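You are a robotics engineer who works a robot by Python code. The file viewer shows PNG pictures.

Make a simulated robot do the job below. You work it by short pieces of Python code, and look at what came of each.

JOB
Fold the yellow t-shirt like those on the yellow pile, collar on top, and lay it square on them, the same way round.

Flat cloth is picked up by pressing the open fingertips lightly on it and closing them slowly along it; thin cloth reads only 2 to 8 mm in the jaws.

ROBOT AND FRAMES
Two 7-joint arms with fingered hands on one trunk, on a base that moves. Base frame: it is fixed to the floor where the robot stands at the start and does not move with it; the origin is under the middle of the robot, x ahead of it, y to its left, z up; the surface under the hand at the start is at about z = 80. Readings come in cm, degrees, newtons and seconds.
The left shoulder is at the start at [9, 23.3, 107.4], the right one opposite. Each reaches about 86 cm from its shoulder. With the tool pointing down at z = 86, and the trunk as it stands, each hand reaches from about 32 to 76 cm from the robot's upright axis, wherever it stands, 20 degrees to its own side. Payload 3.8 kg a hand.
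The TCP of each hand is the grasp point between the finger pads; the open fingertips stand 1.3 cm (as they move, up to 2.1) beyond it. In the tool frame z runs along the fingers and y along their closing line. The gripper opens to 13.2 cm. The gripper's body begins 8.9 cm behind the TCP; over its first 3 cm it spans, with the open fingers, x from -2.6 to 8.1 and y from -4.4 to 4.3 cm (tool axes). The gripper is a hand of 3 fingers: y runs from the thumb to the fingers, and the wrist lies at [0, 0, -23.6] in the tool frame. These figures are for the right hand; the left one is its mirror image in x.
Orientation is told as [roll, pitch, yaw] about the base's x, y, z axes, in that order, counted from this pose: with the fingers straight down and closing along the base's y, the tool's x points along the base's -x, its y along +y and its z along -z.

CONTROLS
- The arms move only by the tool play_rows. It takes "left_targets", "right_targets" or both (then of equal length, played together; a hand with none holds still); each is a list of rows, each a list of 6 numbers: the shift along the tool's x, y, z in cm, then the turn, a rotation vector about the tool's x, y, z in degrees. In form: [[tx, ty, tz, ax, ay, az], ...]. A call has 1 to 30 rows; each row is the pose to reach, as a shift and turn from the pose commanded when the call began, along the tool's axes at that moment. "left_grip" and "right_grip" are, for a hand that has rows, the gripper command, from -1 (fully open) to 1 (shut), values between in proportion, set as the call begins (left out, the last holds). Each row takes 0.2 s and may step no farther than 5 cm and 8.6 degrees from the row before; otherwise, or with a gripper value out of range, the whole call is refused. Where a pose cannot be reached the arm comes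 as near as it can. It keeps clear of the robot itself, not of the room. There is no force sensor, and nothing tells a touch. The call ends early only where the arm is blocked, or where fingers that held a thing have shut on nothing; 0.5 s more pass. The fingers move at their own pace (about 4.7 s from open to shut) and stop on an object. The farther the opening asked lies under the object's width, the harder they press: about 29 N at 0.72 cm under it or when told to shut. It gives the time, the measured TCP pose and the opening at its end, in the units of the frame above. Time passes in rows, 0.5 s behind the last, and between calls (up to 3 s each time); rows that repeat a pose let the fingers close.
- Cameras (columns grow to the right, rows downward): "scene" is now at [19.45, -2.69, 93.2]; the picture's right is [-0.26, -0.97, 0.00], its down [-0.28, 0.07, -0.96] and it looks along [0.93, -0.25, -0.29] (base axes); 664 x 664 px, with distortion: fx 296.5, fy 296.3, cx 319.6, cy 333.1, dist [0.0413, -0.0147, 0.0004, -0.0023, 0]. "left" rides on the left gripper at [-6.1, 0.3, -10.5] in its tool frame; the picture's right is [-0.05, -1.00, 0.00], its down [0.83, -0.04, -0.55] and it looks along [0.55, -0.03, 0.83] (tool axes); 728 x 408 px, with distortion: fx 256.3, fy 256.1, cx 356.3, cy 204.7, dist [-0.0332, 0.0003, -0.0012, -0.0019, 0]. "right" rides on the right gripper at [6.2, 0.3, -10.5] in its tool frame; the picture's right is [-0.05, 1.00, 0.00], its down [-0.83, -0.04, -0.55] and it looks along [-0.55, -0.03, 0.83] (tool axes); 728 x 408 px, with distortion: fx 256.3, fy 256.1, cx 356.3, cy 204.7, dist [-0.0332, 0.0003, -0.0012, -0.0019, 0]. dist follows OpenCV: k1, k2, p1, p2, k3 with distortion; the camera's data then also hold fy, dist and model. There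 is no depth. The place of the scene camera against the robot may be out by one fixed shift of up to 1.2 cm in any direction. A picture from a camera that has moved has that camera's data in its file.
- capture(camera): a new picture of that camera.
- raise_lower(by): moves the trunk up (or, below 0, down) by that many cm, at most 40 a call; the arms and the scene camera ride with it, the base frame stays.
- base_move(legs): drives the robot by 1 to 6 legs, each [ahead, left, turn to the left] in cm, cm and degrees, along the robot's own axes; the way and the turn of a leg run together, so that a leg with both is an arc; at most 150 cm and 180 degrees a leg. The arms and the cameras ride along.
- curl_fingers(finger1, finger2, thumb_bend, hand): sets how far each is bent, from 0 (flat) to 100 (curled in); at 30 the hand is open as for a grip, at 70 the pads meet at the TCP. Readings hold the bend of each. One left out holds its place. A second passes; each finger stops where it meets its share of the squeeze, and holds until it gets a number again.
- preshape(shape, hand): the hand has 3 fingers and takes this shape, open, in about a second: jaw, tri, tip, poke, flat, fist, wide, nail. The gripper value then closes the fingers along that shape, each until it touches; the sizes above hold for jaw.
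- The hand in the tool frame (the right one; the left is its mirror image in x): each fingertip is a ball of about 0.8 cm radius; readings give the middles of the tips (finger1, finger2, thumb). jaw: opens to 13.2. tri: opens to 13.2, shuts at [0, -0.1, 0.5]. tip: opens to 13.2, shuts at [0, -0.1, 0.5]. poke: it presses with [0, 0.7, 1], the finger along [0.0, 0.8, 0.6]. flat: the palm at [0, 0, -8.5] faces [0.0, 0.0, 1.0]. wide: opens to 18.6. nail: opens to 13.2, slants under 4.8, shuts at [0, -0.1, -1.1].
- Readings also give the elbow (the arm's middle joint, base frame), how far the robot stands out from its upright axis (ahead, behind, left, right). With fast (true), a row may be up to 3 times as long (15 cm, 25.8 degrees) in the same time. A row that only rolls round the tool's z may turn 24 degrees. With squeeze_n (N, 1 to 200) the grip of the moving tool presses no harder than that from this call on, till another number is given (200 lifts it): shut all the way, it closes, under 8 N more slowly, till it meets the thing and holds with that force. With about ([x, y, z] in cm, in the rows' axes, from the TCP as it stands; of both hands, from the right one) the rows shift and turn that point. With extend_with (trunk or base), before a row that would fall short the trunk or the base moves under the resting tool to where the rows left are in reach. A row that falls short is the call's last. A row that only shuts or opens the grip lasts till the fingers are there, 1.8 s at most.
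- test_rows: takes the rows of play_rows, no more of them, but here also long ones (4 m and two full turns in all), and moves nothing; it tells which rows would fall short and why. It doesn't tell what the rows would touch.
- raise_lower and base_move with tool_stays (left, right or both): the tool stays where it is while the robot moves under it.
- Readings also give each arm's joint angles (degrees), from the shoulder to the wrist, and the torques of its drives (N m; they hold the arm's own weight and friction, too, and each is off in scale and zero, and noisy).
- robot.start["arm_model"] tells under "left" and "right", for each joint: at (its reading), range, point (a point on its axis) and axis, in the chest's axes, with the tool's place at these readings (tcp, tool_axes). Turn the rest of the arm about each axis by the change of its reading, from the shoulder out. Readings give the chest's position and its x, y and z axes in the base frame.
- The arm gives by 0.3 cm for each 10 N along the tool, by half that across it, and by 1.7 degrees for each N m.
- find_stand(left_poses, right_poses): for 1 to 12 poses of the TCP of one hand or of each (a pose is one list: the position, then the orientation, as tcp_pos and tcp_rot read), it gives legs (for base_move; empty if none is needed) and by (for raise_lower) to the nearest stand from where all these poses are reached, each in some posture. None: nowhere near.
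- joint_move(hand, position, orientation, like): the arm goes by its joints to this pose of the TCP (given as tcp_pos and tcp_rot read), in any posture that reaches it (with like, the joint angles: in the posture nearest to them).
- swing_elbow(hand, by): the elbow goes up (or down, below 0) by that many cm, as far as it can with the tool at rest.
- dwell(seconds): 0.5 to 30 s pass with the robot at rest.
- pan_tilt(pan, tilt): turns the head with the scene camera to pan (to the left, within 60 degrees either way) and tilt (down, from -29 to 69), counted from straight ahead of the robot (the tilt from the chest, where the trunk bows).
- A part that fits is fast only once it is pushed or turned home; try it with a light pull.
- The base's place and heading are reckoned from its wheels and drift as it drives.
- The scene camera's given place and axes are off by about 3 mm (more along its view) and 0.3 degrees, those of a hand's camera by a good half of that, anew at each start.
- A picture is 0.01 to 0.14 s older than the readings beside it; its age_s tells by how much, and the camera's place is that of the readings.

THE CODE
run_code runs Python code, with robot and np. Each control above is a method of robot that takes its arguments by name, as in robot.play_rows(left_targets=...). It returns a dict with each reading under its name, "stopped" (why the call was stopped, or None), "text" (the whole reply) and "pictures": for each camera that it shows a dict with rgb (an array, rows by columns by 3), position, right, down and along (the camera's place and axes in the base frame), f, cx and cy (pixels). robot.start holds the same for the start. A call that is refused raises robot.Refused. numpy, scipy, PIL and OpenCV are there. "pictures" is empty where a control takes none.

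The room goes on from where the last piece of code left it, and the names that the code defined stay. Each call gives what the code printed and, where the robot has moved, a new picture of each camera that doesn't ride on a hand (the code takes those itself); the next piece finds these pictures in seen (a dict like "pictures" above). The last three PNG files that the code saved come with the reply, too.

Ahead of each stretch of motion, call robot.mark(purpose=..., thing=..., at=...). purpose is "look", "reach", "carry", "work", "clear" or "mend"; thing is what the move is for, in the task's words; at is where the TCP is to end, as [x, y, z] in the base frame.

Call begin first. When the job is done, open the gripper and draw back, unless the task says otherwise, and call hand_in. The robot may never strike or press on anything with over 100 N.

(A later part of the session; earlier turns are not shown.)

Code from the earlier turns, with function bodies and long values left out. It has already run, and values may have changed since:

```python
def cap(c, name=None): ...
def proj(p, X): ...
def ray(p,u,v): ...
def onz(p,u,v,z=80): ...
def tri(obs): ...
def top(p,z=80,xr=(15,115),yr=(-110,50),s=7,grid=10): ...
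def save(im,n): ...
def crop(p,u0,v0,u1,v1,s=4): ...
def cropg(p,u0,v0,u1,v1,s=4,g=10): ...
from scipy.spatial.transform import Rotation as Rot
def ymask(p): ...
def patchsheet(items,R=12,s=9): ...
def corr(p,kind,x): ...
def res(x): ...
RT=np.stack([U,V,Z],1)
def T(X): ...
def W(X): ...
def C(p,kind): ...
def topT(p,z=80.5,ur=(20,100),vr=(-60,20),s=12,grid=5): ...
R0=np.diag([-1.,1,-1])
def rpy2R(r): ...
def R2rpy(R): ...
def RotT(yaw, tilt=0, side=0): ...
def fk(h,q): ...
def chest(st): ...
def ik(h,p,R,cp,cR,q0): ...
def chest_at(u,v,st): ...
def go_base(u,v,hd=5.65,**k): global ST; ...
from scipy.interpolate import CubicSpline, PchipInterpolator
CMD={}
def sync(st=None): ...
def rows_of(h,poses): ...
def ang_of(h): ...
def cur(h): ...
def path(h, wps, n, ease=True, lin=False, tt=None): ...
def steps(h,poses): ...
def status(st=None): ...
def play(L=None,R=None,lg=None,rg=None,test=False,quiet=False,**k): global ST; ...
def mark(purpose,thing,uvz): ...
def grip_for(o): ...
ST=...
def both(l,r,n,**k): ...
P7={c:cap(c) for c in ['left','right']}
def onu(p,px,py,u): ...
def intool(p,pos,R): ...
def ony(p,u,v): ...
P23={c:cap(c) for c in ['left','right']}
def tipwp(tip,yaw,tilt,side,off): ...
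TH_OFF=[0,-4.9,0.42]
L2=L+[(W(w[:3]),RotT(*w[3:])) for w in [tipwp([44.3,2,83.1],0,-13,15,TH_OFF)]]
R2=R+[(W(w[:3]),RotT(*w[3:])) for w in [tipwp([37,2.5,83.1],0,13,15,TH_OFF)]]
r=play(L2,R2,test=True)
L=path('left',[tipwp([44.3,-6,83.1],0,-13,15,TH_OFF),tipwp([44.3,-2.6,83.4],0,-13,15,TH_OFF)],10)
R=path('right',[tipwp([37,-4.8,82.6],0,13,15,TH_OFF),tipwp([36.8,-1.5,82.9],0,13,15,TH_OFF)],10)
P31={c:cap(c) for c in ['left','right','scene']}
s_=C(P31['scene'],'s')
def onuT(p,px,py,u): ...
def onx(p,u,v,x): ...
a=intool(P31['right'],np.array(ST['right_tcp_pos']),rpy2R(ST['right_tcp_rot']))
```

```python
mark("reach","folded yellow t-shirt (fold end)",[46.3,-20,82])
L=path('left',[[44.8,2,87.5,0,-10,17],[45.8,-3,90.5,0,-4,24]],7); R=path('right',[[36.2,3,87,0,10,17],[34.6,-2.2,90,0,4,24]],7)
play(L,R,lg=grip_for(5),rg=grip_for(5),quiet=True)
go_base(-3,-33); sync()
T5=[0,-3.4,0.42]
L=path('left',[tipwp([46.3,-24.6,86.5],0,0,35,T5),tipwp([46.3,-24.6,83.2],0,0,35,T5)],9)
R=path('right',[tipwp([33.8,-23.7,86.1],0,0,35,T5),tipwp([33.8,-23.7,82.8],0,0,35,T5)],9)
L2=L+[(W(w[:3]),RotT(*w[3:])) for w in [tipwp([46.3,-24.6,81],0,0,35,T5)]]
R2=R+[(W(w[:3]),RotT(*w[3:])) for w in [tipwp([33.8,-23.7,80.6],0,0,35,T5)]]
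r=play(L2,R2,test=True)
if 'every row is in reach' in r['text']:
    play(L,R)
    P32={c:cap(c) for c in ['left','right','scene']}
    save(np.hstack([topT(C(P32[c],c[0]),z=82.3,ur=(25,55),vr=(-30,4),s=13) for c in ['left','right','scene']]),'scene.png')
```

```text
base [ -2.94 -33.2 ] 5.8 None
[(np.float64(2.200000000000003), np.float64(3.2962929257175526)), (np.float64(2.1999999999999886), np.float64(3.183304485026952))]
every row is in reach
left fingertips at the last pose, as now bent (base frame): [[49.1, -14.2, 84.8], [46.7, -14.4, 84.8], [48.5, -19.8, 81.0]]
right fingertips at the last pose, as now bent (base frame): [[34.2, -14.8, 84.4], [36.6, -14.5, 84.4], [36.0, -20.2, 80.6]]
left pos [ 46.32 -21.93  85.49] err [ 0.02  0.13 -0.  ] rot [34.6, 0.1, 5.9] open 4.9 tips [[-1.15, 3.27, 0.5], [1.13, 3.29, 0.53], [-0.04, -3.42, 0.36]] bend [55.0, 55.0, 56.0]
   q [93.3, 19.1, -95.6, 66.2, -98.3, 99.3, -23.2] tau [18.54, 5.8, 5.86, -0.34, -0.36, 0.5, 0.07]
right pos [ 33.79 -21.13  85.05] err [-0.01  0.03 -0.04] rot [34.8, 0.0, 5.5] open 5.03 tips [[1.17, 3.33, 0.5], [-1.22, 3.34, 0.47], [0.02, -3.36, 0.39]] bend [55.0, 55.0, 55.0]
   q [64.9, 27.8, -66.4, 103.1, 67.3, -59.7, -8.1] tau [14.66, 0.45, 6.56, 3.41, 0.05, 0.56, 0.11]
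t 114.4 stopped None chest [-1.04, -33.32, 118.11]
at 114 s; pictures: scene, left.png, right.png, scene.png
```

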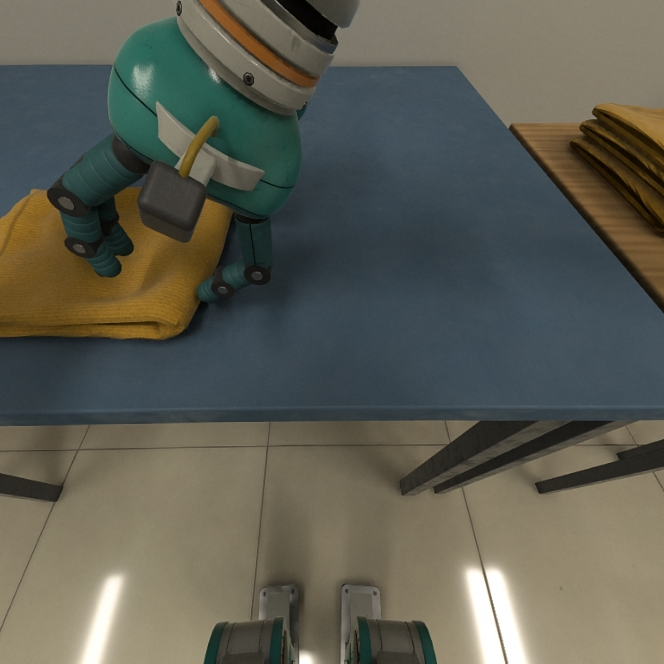

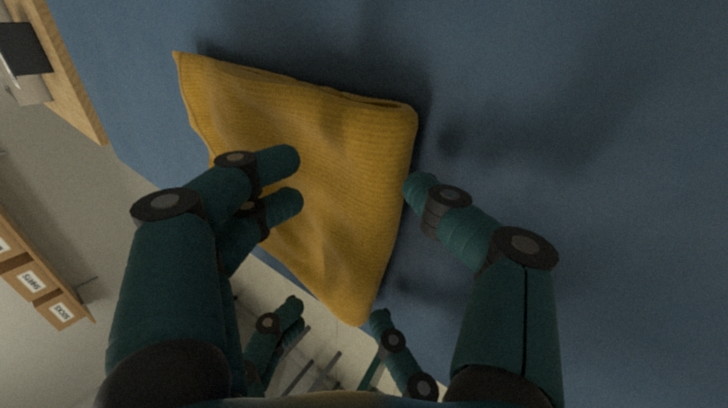

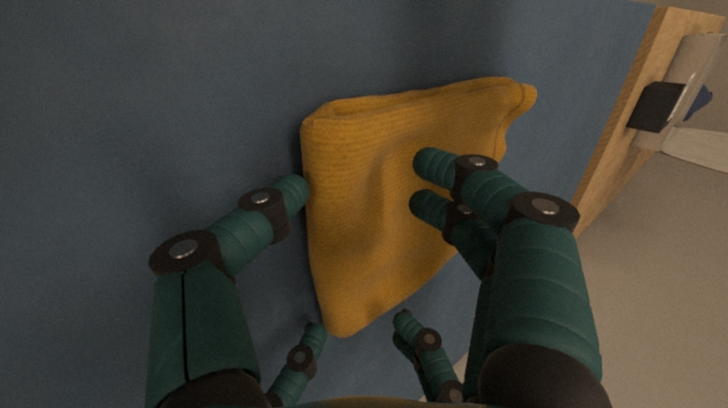

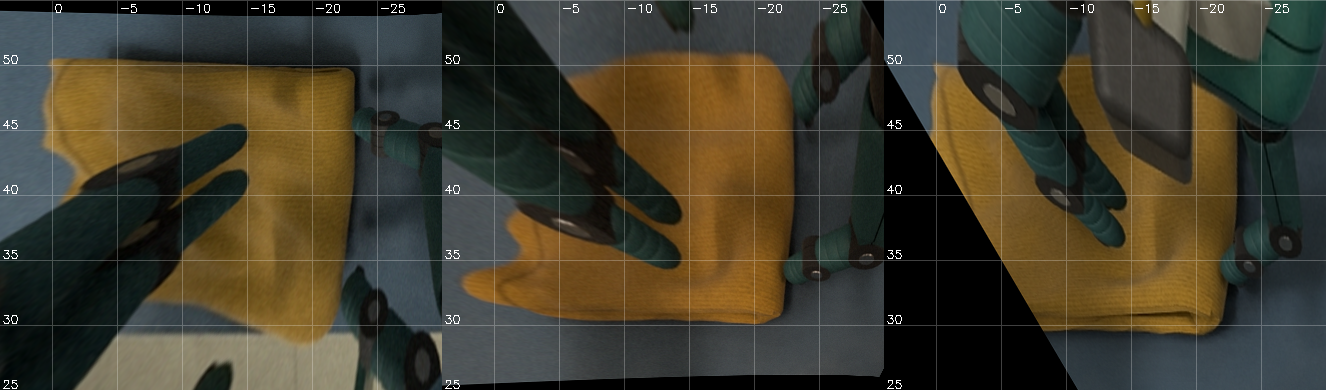

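```python
both(tipwp([46.4,-24.6,81.3],0,0,35,T5),tipwp([33.7,-23.7,80.95],0,0,35,T5),3)
mark("work","folded yellow t-shirt (grip the fold end)",[46.4,-20.5,82.4])
T0=[0,-1.3,0.42]
L=path('left',[tipwp([46.4,-21.3,81.3],0,0,35,T0)],8,ease=False); R=path('right',[tipwp([33.7,-20.5,80.95],0,0,35,T0)],8,ease=False)
play(L+L[-1:],R+R[-1:],lg=1,rg=1)
P33={c:cap(c) for c in ['left','right','scene']}
save(crop(P33['scene'],60,200,340,360,4),'scene.png')
```

```text
left pos [ 46.43 -21.88  83.64] err [0.03 0.18 0.05] rot [34.6, 0.2, 5.9] open 4.9 tips [[-1.15, 3.27, 0.5], [1.13, 3.29, 0.53], [-0.04, -3.42, 0.36]] bend [55.0, 55.0, 56.0]
   q [91.7, 17.7, -96.5, 63.7, -99.3, 97.7, -23.8] tau [19.21, 5.91, 6.02, -0.13, -0.32, 0.5, 0.05]
right pos [ 33.72 -21.03  83.22] err [ 0.02  0.12 -0.02] rot [34.8, 0.0, 5.5] open 5.03 tips [[1.17, 3.33, 0.5], [-1.22, 3.34, 0.47], [0.02, -3.36, 0.39]] bend [55.0, 55.0, 55.0]
   q [63.4, 27.1, -67.6, 101.5, 66.0, -58.1, -9.2] tau [14.72, -0.04, 6.68, 3.22, 0.1, 0.49, 0.08]
t 116.0 stopped None chest [-1.04, -33.32, 118.11]
left pos [ 46.32 -20.38  82.45] err [-0.08  0.1   0.06] rot [35.1, 0.2, 5.9] open 0.0 tips [[-1.22, 1.2, 0.64], [1.21, 1.14, 0.73], [-0.01, -1.16, 0.66]] bend [67.0, 68.0, 70.0]
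   q [90.5, 19.0, -97.6, 64.8, -100.2, 96.6, -23.6] tau [18.61, 4.95, 5.23, -0.49, -0.33, 0.3, 0.08]
right pos [ 33.7  -19.6   82.03] err [ 0.    0.07 -0.01] rot [34.9, 0.0, 5.6] open 0.0 tips [[1.12, 0.97, 0.65], [-1.21, 0.85, 0.72], [-0.06, -1.48, 0.51]] bend [69.0, 69.0, 68.0]
   q [63.2, 24.3, -68.5, 98.4, 64.8, -57.2, -9.6] tau [13.19, 1.17, 5.63, 3.69, 0.04, 0.31, 0.01]
t 118.3 stopped None chest [-1.06, -33.33, 118.11]
at 119 s; pictures: scene, left.png, right.png, scene.png
```

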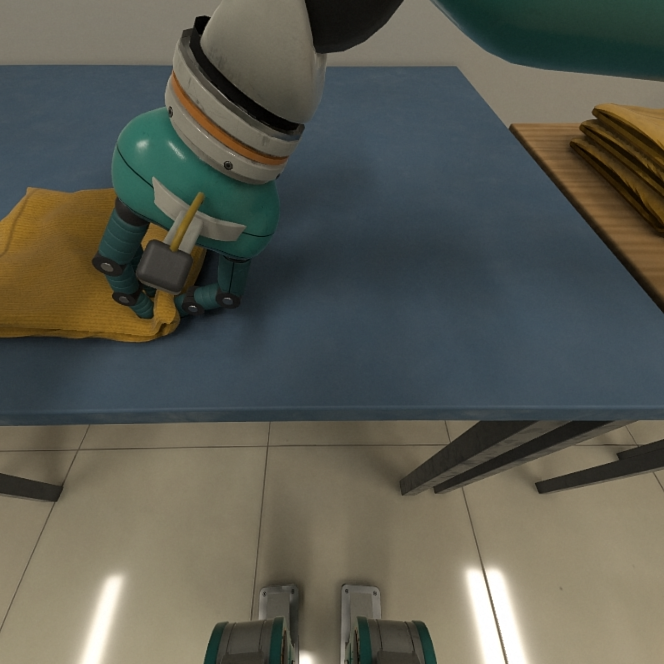

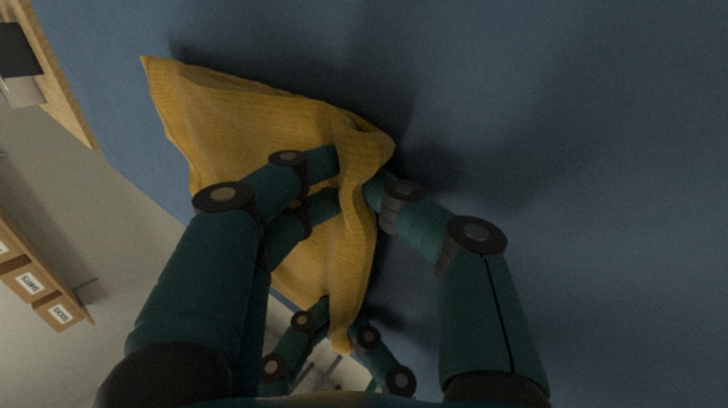

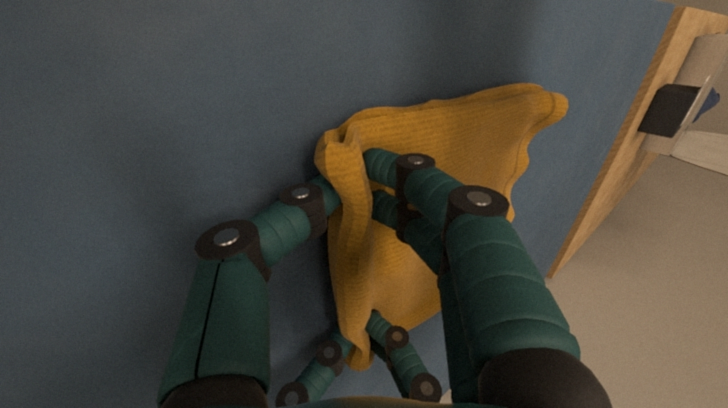

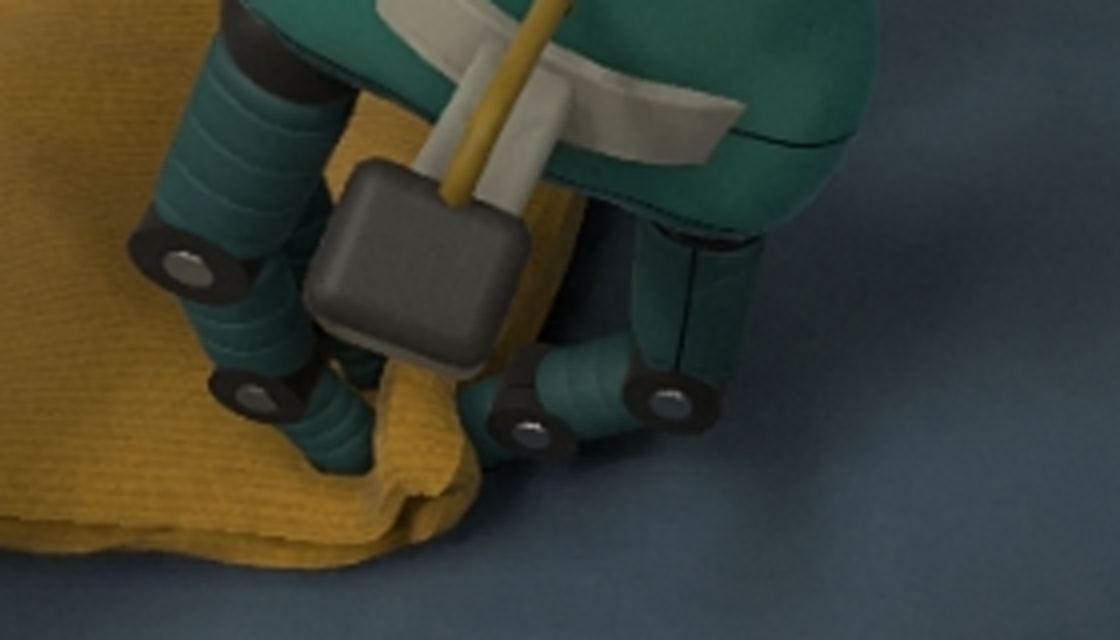

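```python
mark("carry","folded yellow t-shirt",[44,-73,89])
def pairpose(c,az,tilt_loc,sep=12.73,dz=0.2):
    # c: middle of the two TCPs; az: turn about z (0 as gripped, 90 as on the pile); tilt_loc>0 points the fingers to the chest side
    out={}
    Rz=Rot.from_euler('z',az,degrees=True).as_matrix()
    for h,sg in(('left',1),('right',-1)):
        p=np.array(c,float)+Rz@np.array([sg*6.35,-sg*0.4,0])+[0,0,sg*dz]
        out[h]=(W(p),RT@Rz@Rot.from_euler('x',-tilt_loc,degrees=True).as_matrix()@R0)
    return out
def pairpath(A,n,tt=None,ease=True):
    A=np.array(A,float)
    if tt is None:
        d=np.linalg.norm(np.diff(A[:,:3],axis=0),axis=1); da=np.linalg.norm(np.diff(A[:,3:],axis=0),axis=1)*0.5
        t=np.r_[0,np.cumsum(np.maximum(d,da))]
    else: t=np.r_[0,tt]
    t=t/t[-1]; s=np.arange(1,n+1)/n
    if ease:
        e=0.25; s=np.where(s<e,s*s/(2*e),np.where(s>1-e,1-e-(1-s)**2/(2*e),s-e/2))/(1-e)
    B=PchipInterpolator(t,A)(s)
    P=[pairpose(b[:3],b[3],b[4]) for b in B]
    return [p['left'] for p in P],[p['right'] for p in P]
c0=(T(CMD['left'][0])+T(CMD['right'][0]))/2; print(c0,T(CMD['left'][0])-T(CMD['right'][0]))
L,R=pairpath([list(c0)+[0,-35],[40.5,-18.5,92,0,-22],[42,-17.5,106,0,-5]],20)
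L3,R3=pairpath([[42,-17.5,106,0,-5],[46,-24,110,40,5],[52,-33,111.5,90,15]],8)
r=play(L+L3,R+R3,test=True)
play(L,R)
P34={c:cap(c) for c in ['left','right']}
```

```text
[ 40.05 -20.08  82.21] [12.7  -0.8   0.35]
[(np.float64(2.06783994936605), np.float64(15.371399477163994)), (np.float64(4.824784110138451), np.float64(15.371399477163994))]
every row is in reach
left fingertips at the last pose, as now bent (base frame): [[53.7, -20.1, 110.8], [54.0, -22.5, 110.9], [55.7, -21.1, 111.4]]
right fingertips at the last pose, as now bent (base frame): [[54.8, -35.2, 110.5], [54.5, -32.8, 110.5], [56.6, -33.9, 111.1]]
left pos [ 48.29 -17.75 106.23] err [-0.06  0.15  0.03] rot [5.2, 0.1, 5.6] open 0.0 tips [[-1.13, 0.9, 0.6], [1.18, 0.87, 0.46], [0.04, -0.84, 0.57]] bend [69.0, 70.0, 70.0]
   q [102.5, 49.7, -75.7, 82.5, -80.6, 98.0, -35.4] tau [18.7, 5.09, 7.48, -1.59, -0.44, -0.06, 0.01]
right pos [ 35.62 -16.99 105.76] err [-0.03  0.11 -0.04] rot [5.0, 0.0, 5.5] open 0.0 tips [[1.25, 0.54, 0.56], [-1.16, 0.62, 0.62], [-0.04, -1.28, 0.39]] bend [71.0, 71.0, 68.0]
   q [103.2, 10.0, -58.9, 75.4, 89.6, -98.8, -3.3] tau [15.92, 3.74, 6.68, 1.43, 0.24, 0.14, 0.07]
t 123.4 stopped None chest [-1.13, -33.33, 118.18]
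at 124 s; pictures: scene, left.png, right.png
```

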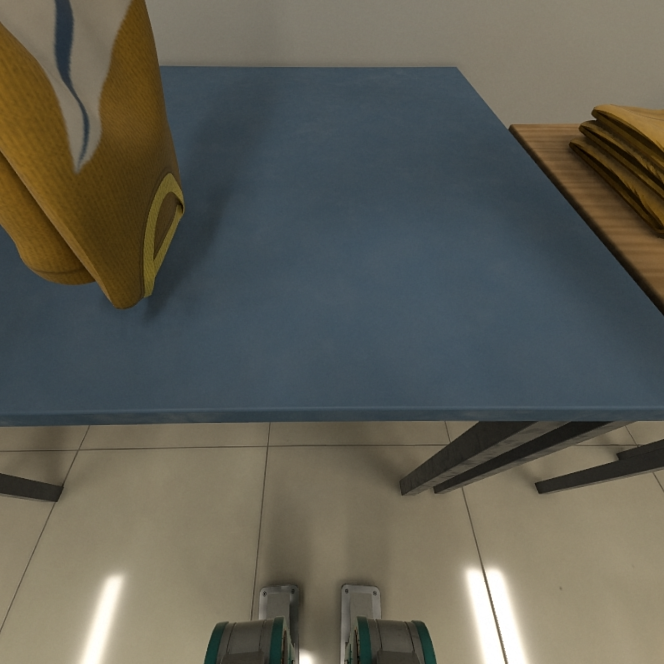

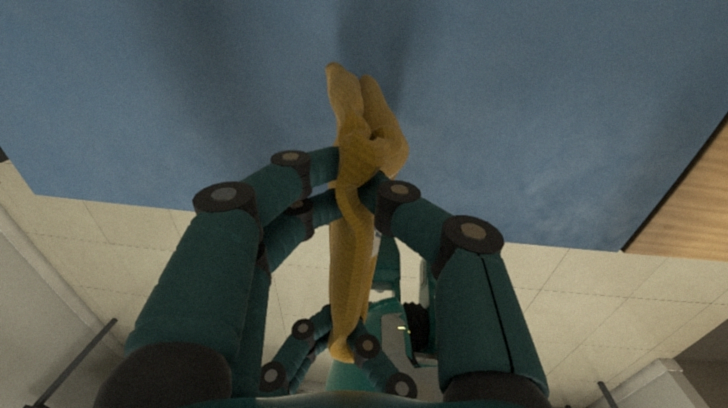

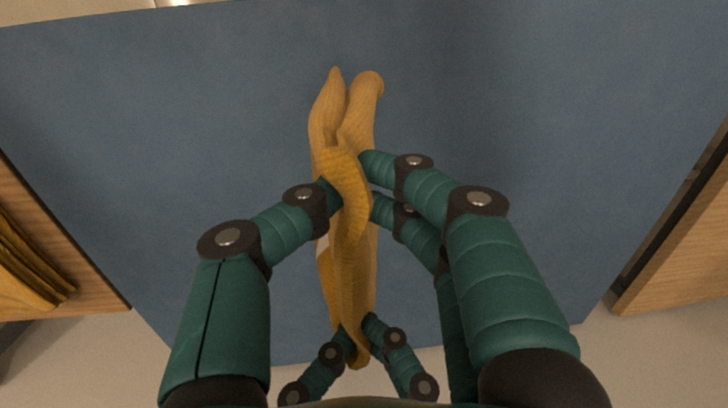

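```python
L,R=pairpath([[42,-17.5,106,0,-5],[46,-24,110.5,40,5],[52,-33,113,90,20]],22)
r=play(L,R,test=True)
if 'every row is in reach' in r['text']:
    play(L,R)
    go_base(-2,-79.4); sync(); status()
    P35={c:cap(c) for c in ['left','right']}
```

```text
[(np.float64(0.8283456377710554), np.float64(5.664060145985439)), (np.float64(1.7642429813793024), np.float64(5.664060145985439))]
every row is in reach
left fingertips at the last pose, as now bent (base frame): [[54.0, -20.1, 112.3], [54.2, -22.5, 112.4], [55.7, -21.1, 113.0]]
right fingertips at the last pose, as now bent (base frame): [[54.9, -35.2, 112.0], [54.7, -32.8, 112.0], [56.5, -33.9, 112.8]]
left pos [ 52.4  -26.51 113.22] err [0.   0.14 0.02] rot [-19.9, -0.1, 95.4] open 0.0 tips [[-1.25, 0.79, 0.56], [1.24, 0.8, 0.43], [0.04, -0.84, 0.57]] bend [70.0, 70.0, 70.0]
   q [112.5, 45.1, -77.3, 84.3, -87.9, 86.6, 63.5] tau [18.4, 5.83, 6.77, -1.94, -0.7, 0.31, 0.09]
right pos [ 51.53 -39.25 112.74] err [-0.07  0.1  -0.06] rot [-19.7, 0.0, 95.6] open 0.0 tips [[1.17, 0.59, 0.55], [-1.19, 0.55, 0.58], [-0.04, -1.28, 0.39]] bend [71.0, 71.0, 68.0]
   q [105.9, 43.4, -67.0, 86.4, 85.5, -93.5, -114.3] tau [17.09, 3.88, 6.74, 0.21, -0.56, 0.03, 0.0]
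t 131.2 stopped None chest [-1.07, -33.34, 118.14]
base [ -2.13 -79.86] 6.3 None
left pos [ 53.12 -72.61 113.26] err [0. 0. 0.] rot [-19.9, 0.0, 96.4] open 0.0 tips [[-1.25, 0.79, 0.56], [1.24, 0.8, 0.43], [0.04, -0.84, 0.57]] bend [70.0, 70.0, 70.0]
   q [112.6, 45.1, -77.3, 84.2, -87.9, 86.7, 63.9] tau [17.27, 6.26, 7.05, -1.68, -0.57, 0.1, 0.06]
right pos [ 52.43 -85.36 112.8 ] err [0. 0. 0.] rot [-19.7, 0.0, 96.2] open 0.0 tips [[1.17, 0.59, 0.55], [-1.19, 0.55, 0.58], [-0.04, -1.28, 0.39]] bend [71.0, 71.0, 68.0]
   q [105.9, 43.4, -67.0, 86.3, 85.5, -93.5, -114.3] tau [17.47, 3.79, 6.21, -0.44, -0.46, -0.23, -0.01]
t 135.9 stopped None chest [4.34, -79.81, 118.14]
at 136 s; pictures: scene, left.png, right.png
```

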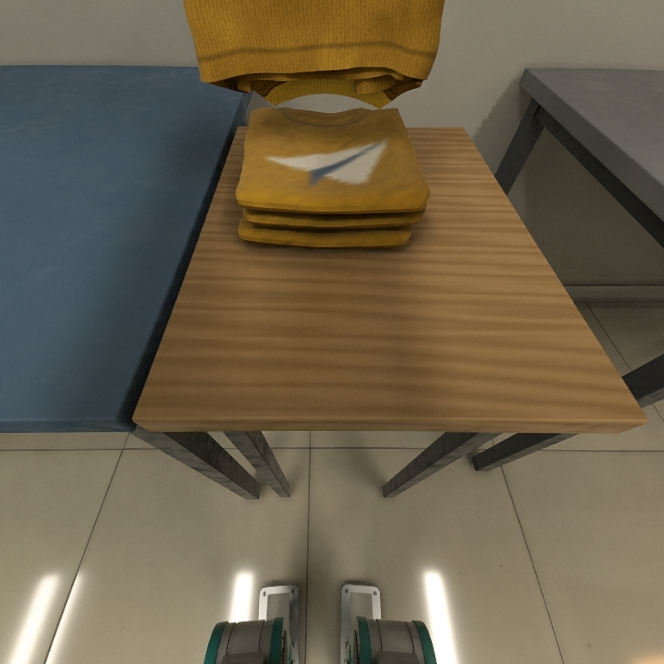

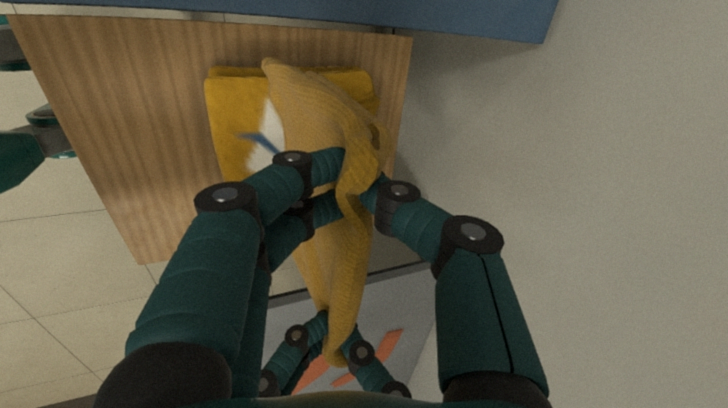

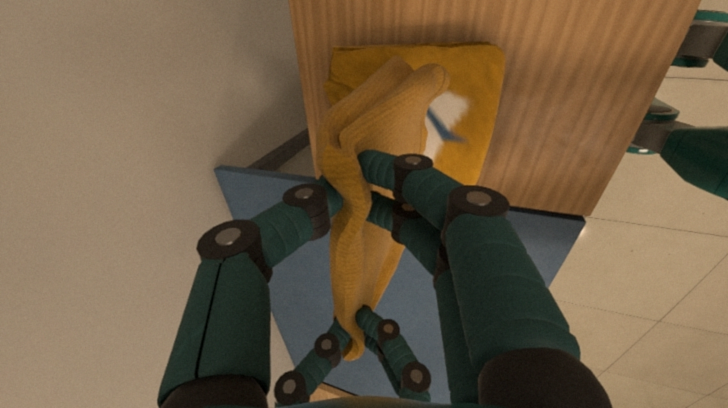

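```python
P35['scene']=cap('scene')
s_=C(P35['scene'],'s'); l_=C(P35['left'],'l'); r_=C(P35['right'],'r')
save(np.hstack([topT(c,z=86.3,ur=(36,74),vr=(-93,-66),s=16) for c in (l_,s_,r_)]),'a.png')
save(crop(P35['scene'],170,0,470,260,4),'b.png')
for n,o in [('hem L',[(s_,201,81),(l_,267,60)]),('hem R',[(s_,428,79),(r_,440,67)]),('sh R',[(s_,421,83),(r_,400,58)])]:
    X,e=tri(o); print(n,T(X),np.round(e,1))
for u in (53,55,57): print([onuT(s_,*q,u) for q in [(201,81),(428,79),(276,106),(379,108)]])
```

```text
hem L [ 50.7  -68.69  92.45] [2.1 2.1]
hem R [ 50.46 -88.59  92.74] [2.3 2.2]
sh R [ 54.84 -89.24  91.24] [2.3 2.4]
[array([ 53.  , -67.76,  91.77]), array([ 53.  , -89.1 ,  92.09]), array([ 53.  , -74.59,  89.93]), array([ 53.  , -84.89,  89.84])]
[array([ 55.  , -67.13,  91.21]), array([ 55.  , -89.65,  91.55]), array([ 55.  , -74.33,  89.27]), array([ 55.  , -85.21,  89.17])]
[array([ 57.  , -66.49,  90.65]), array([ 57.  , -90.21,  91.01]), array([ 57.  , -74.08,  88.61]), array([ 57.  , -85.53,  88.51])]
at 137 s; pictures: scene.png, a.png, b.png
```

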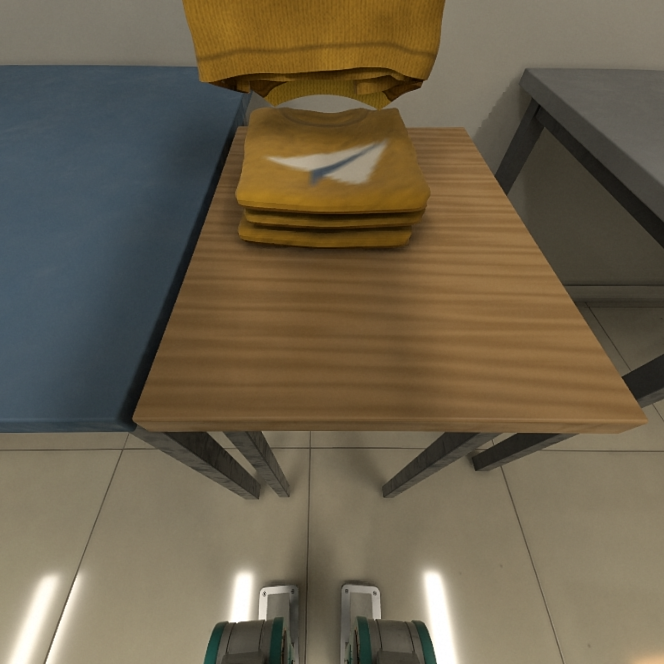

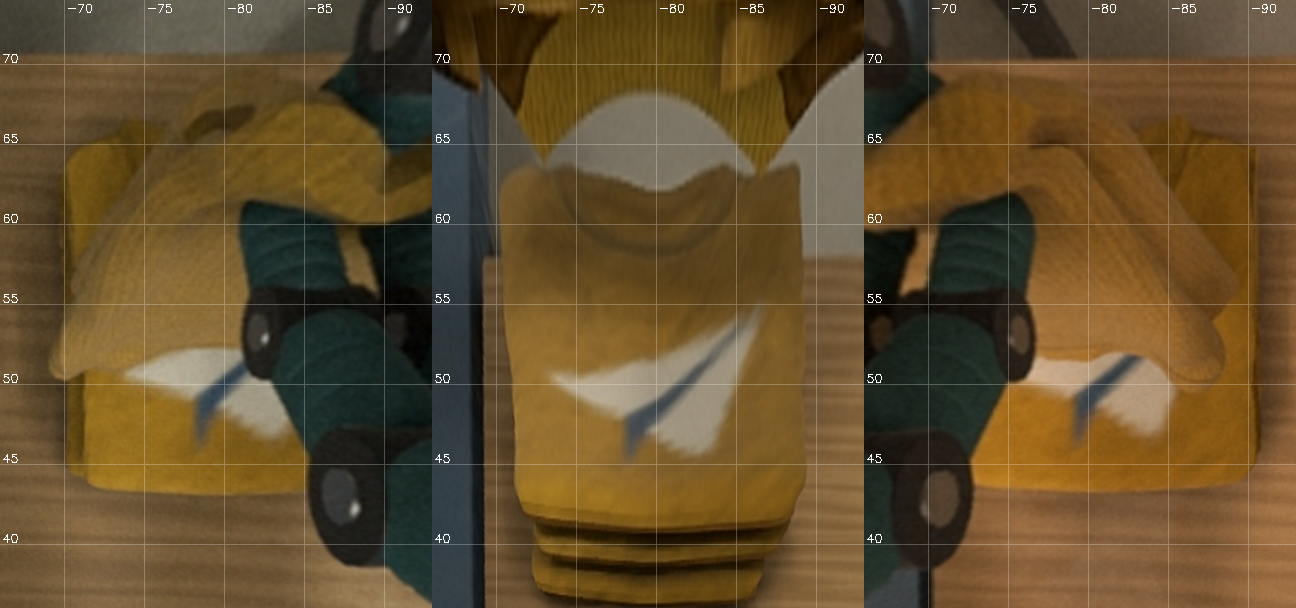

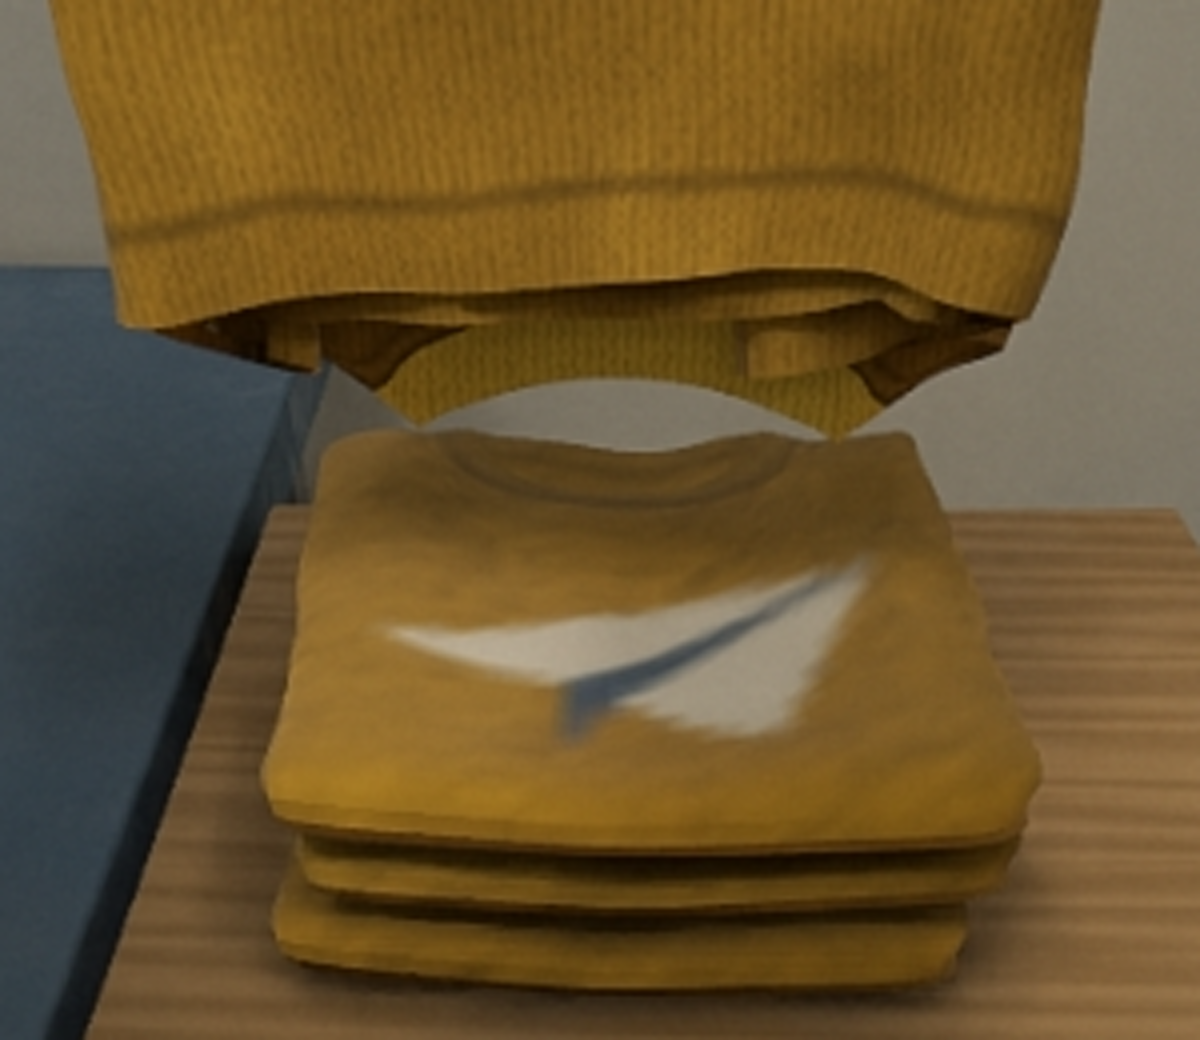

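```python
c0=(T(CMD['left'][0])+T(CMD['right'][0]))/2; print(c0,T(CMD['left'][0])-T(CMD['right'][0]))
VC=-79.9; AZ=91
A1=[list(c0)+[90.6,19.8],[65,-79.5,113.6,AZ,35],[73.3,VC,111,AZ,45],[73.5,VC,105.5,AZ,42]]
A2=[[73.5,VC,105.5,AZ,42],[66,VC,104.6,AZ,38],[57,VC,101,AZ,35],[50,VC,95,AZ,35],[45.5,VC,89.5,AZ,35],[44.6,VC,88.8,AZ,35],[40,VC,89.5,AZ,35]]
L,R=pairpath(A1,14); L2,R2=pairpath(A2,16)
r=play(L+L2,R+R2,test=True)
```

```text
[ 52.78 -78.98 113.03] [ 0.69 12.74  0.46]
[(np.float64(3.3413147484324504), np.float64(3.7682485693500225)), (np.float64(3.3413147484324637), np.float64(3.7682485693500225))]
every row is in reach
left fingertips at the last pose, as now bent (base frame): [[46.8, -68.1, 88.8], [47.1, -70.5, 88.8], [48.3, -69.2, 89.8]]
right fingertips at the last pose, as now bent (base frame): [[48.0, -83.2, 88.5], [47.7, -80.9, 88.5], [49.3, -81.9, 89.7]]
at 137 s; pictures: scene
```

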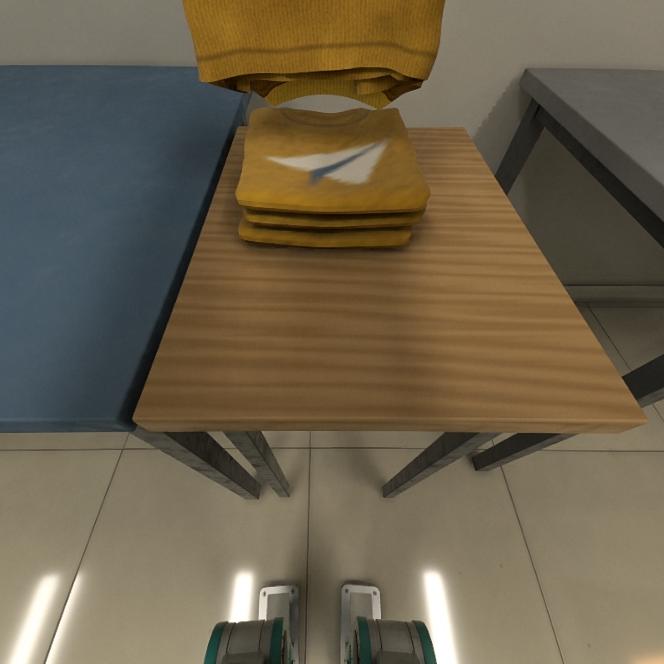

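```python
mark("carry","folded yellow t-shirt (onto the yellow pile)",[45,-73.5,89])
A1=[list(c0)+[90.6,19.8],[63.5,-79.5,113.4,AZ,32],[71,VC,111,AZ,40],[71.5,VC,105.5,AZ,38]]
L,R=pairpath(A1,20)
play(L,R)
P36={c:cap(c) for c in ['left','right','scene']}
save(crop(P36['scene'],200,0,440,220,4),'scene.png')
```

```text
left pos [ 71.74 -73.65 105.72] err [-0.05 -0.11  0.02] rot [-37.9, 0.0, 96.6] open 0.0 tips [[-1.25, 0.79, 0.56], [1.24, 0.8, 0.43], [0.04, -0.84, 0.57]] bend [70.0, 70.0, 70.0]
   q [104.0, 25.0, -82.5, 44.7, -105.4, 61.9, 48.0] tau [21.16, 7.26, 5.12, -2.14, -0.79, -0.08, 0.07]
right pos [ 71.25 -86.33 105.26] err [ 0.04 -0.08 -0.04] rot [-37.8, 0.3, 96.8] open 0.03 tips [[1.23, 0.48, 0.52], [-1.21, 0.49, 0.58], [-0.04, -1.28, 0.39]] bend [71.0, 71.0, 68.0]
   q [99.0, 29.0, -73.2, 51.8, 65.9, -65.9, -132.1] tau [19.75, 4.96, 5.44, 0.43, -0.76, 0.3, 0.05]
t 140.9 stopped None chest [4.33, -79.91, 118.15]
at 141 s; pictures: scene, left.png, right.png, scene.png
```

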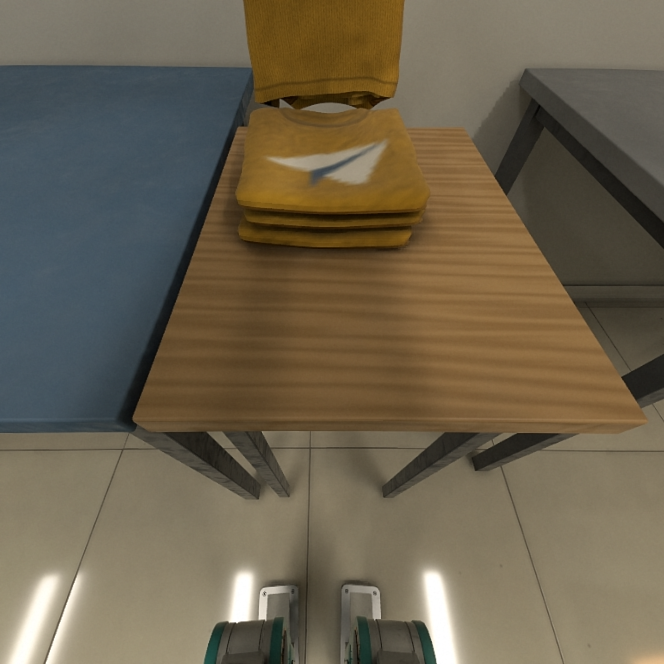

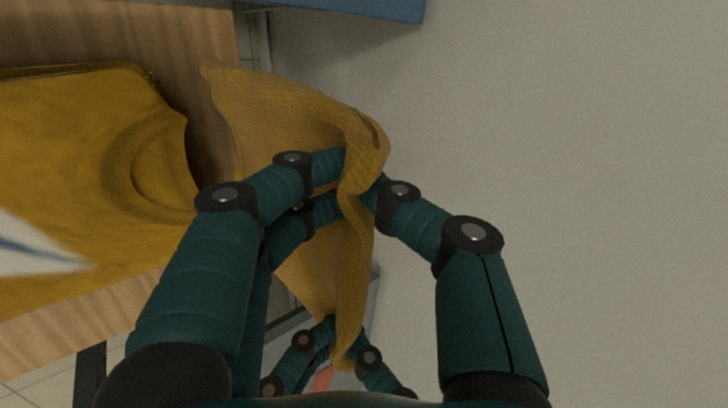

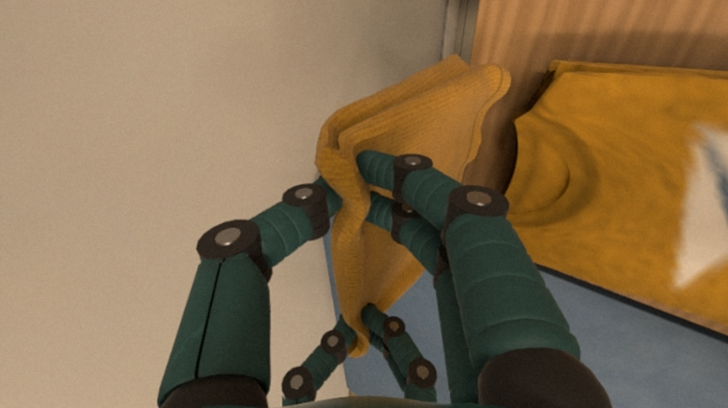

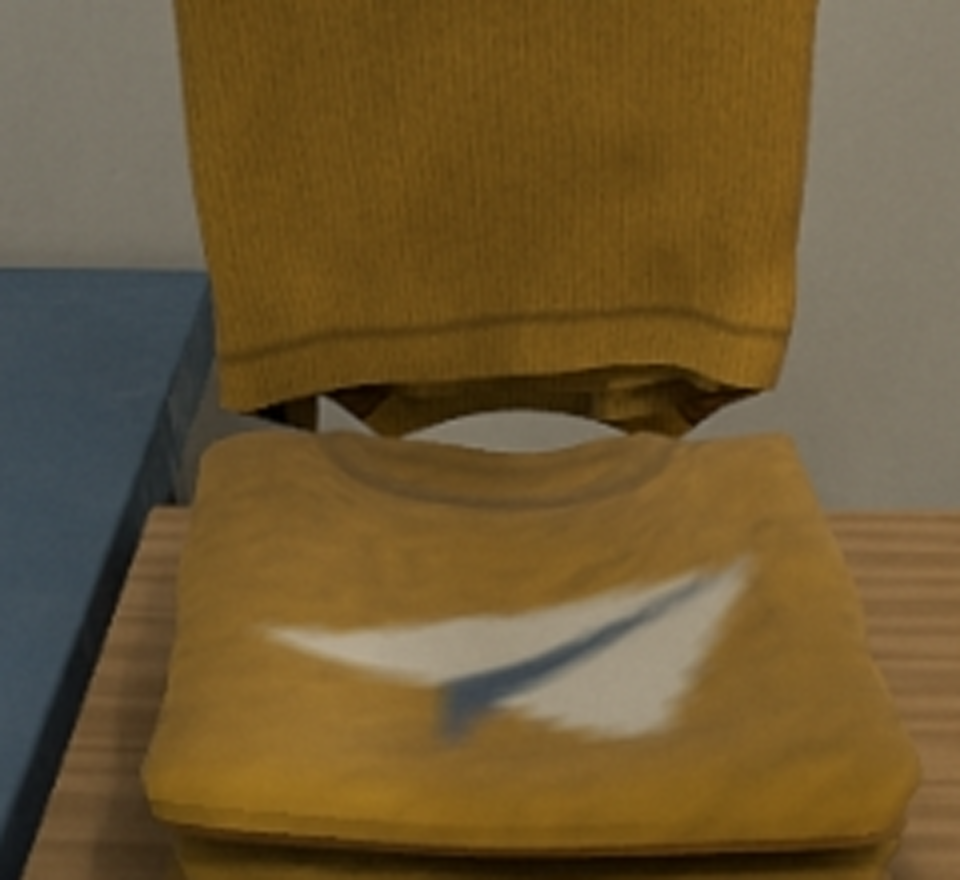

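```python
A2=[[71.5,VC,105.5,AZ,38],[68,VC,103.6,AZ,37],[62,VC,102.8,AZ,36],[55.5,VC,99.8,AZ,36],[50,VC,94.8,AZ,38],[46.3,VC,89.8,AZ,40]]
L,R=pairpath(A2,26)
r=play(L,R,test=True)
if 'every row is in reach' in r['text']:
    play(L,R)
    P37={c:cap(c) for c in ['left','right','scene']}
    save(np.hstack([topT(C(P37[c],c[0]),z=87.3,ur=(36,74),vr=(-93,-66),s=16) for c in ['left','scene','right']]),'scene.png')
```

```text
[(np.float64(1.6155923204758207), np.float64(0.564040966917591)), (np.float64(1.6155923204758218), np.float64(0.564040966917591))]
every row is in reach
left fingertips at the last pose, as now bent (base frame): [[53.2, -67.5, 89.1], [53.4, -69.9, 89.1], [54.6, -68.6, 90.2]]
right fingertips at the last pose, as now bent (base frame): [[54.4, -82.6, 88.9], [54.1, -80.2, 88.9], [55.6, -81.3, 90.1]]
left pos [ 46.58 -73.67  90.04] err [-0.01 -0.13  0.04] rot [-39.9, -0.1, 96.7] open 0.0 tips [[-1.25, 0.79, 0.56], [1.24, 0.8, 0.43], [0.04, -0.84, 0.57]] bend [70.0, 70.0, 70.0]
   q [92.1, 41.2, -94.7, 117.3, -140.2, 78.4, 108.5] tau [15.39, 4.72, 6.91, 0.07, -0.66, 0.51, 0.06]
right pos [ 46.05 -86.38  89.58] err [ 0.04 -0.13 -0.02] rot [-39.6, -0.2, 96.5] open 0.03 tips [[1.23, 0.48, 0.52], [-1.21, 0.49, 0.58], [-0.04, -1.28, 0.39]] bend [71.0, 71.0, 68.0]
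   q [81.4, 43.7, -84.6, 119.8, 35.3, -83.7, -79.2] tau [14.7, 2.53, 5.47, 1.73, -0.52, -0.37, 0.05]
t 147.2 stopped None chest [4.41, -79.91, 118.09]
at 148 s; pictures: scene, left.png, right.png, scene.png
```

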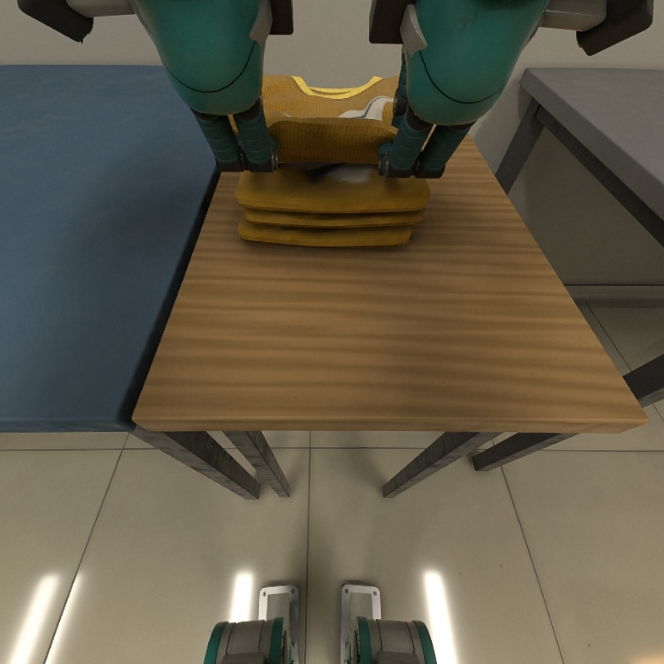

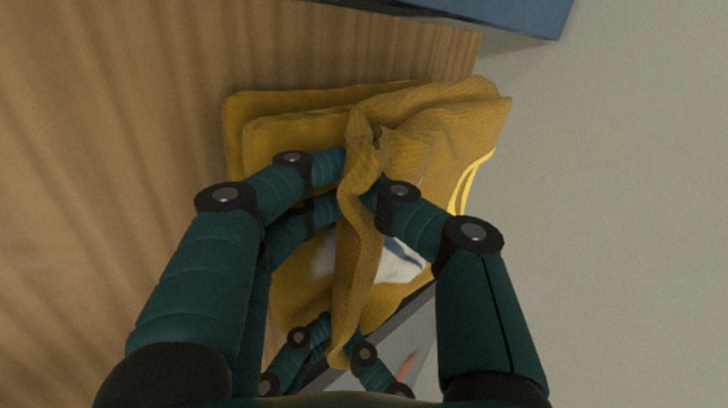

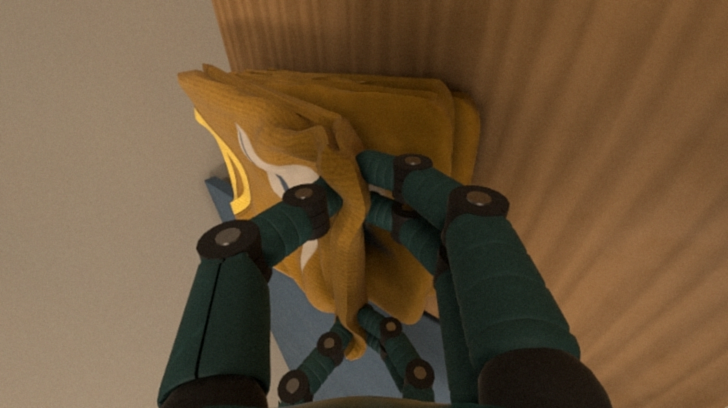

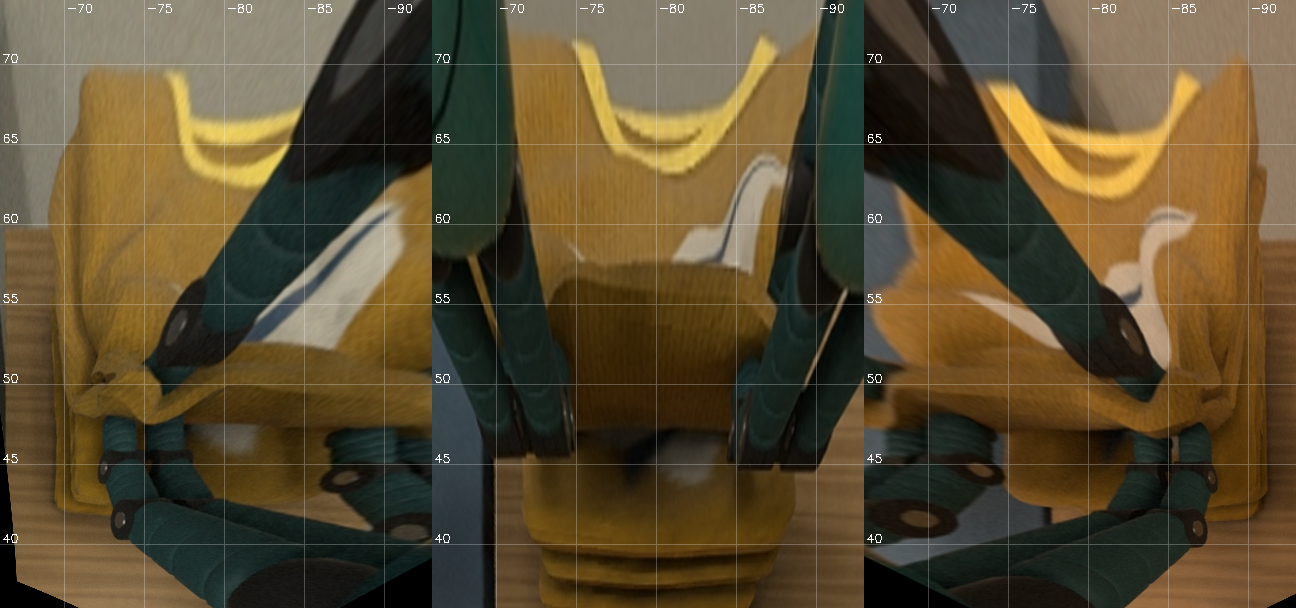

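```python
s_=C(P37['scene'],'s'); l_=C(P37['left'],'l'); r_=C(P37['right'],'r')
save(np.hstack([cropg(P37['left'],330,60,530,290,3,20),cropg(P37['right'],165,50,365,280,3,20)]),'a.png')
save(cropg(P37['scene'],220,55,440,255,5,20),'b.png')
for n,o in [('collar front',[(s_,334,99),(r_,247,178)]),('collar R',[(s_,375,77),(r_,194,109)]),('collar L',[(s_,295,77),(l_,495,148),(r_,234,208)]),('sh R',[(s_,399,75),(r_,178,75)]),('sh L',[(s_,264,76),(l_,512,98)])]:
    X,e=tri(o); print(n,T(X),np.round(e,1))
```

```text
collar front [ 62.55 -80.72  87.18] [2.8 2.8]
collar R [ 70.15 -86.55  87.21] [3.3 3.4]
collar L [ 66.73 -75.72  88.13] [2.7 1.8 3.9]
sh R [ 70.4  -89.86  87.41] [2.9 3.2]
sh L [ 69.06 -71.24  87.61] [2.2 2.3]
at 148 s; pictures: a.png, b.png
```

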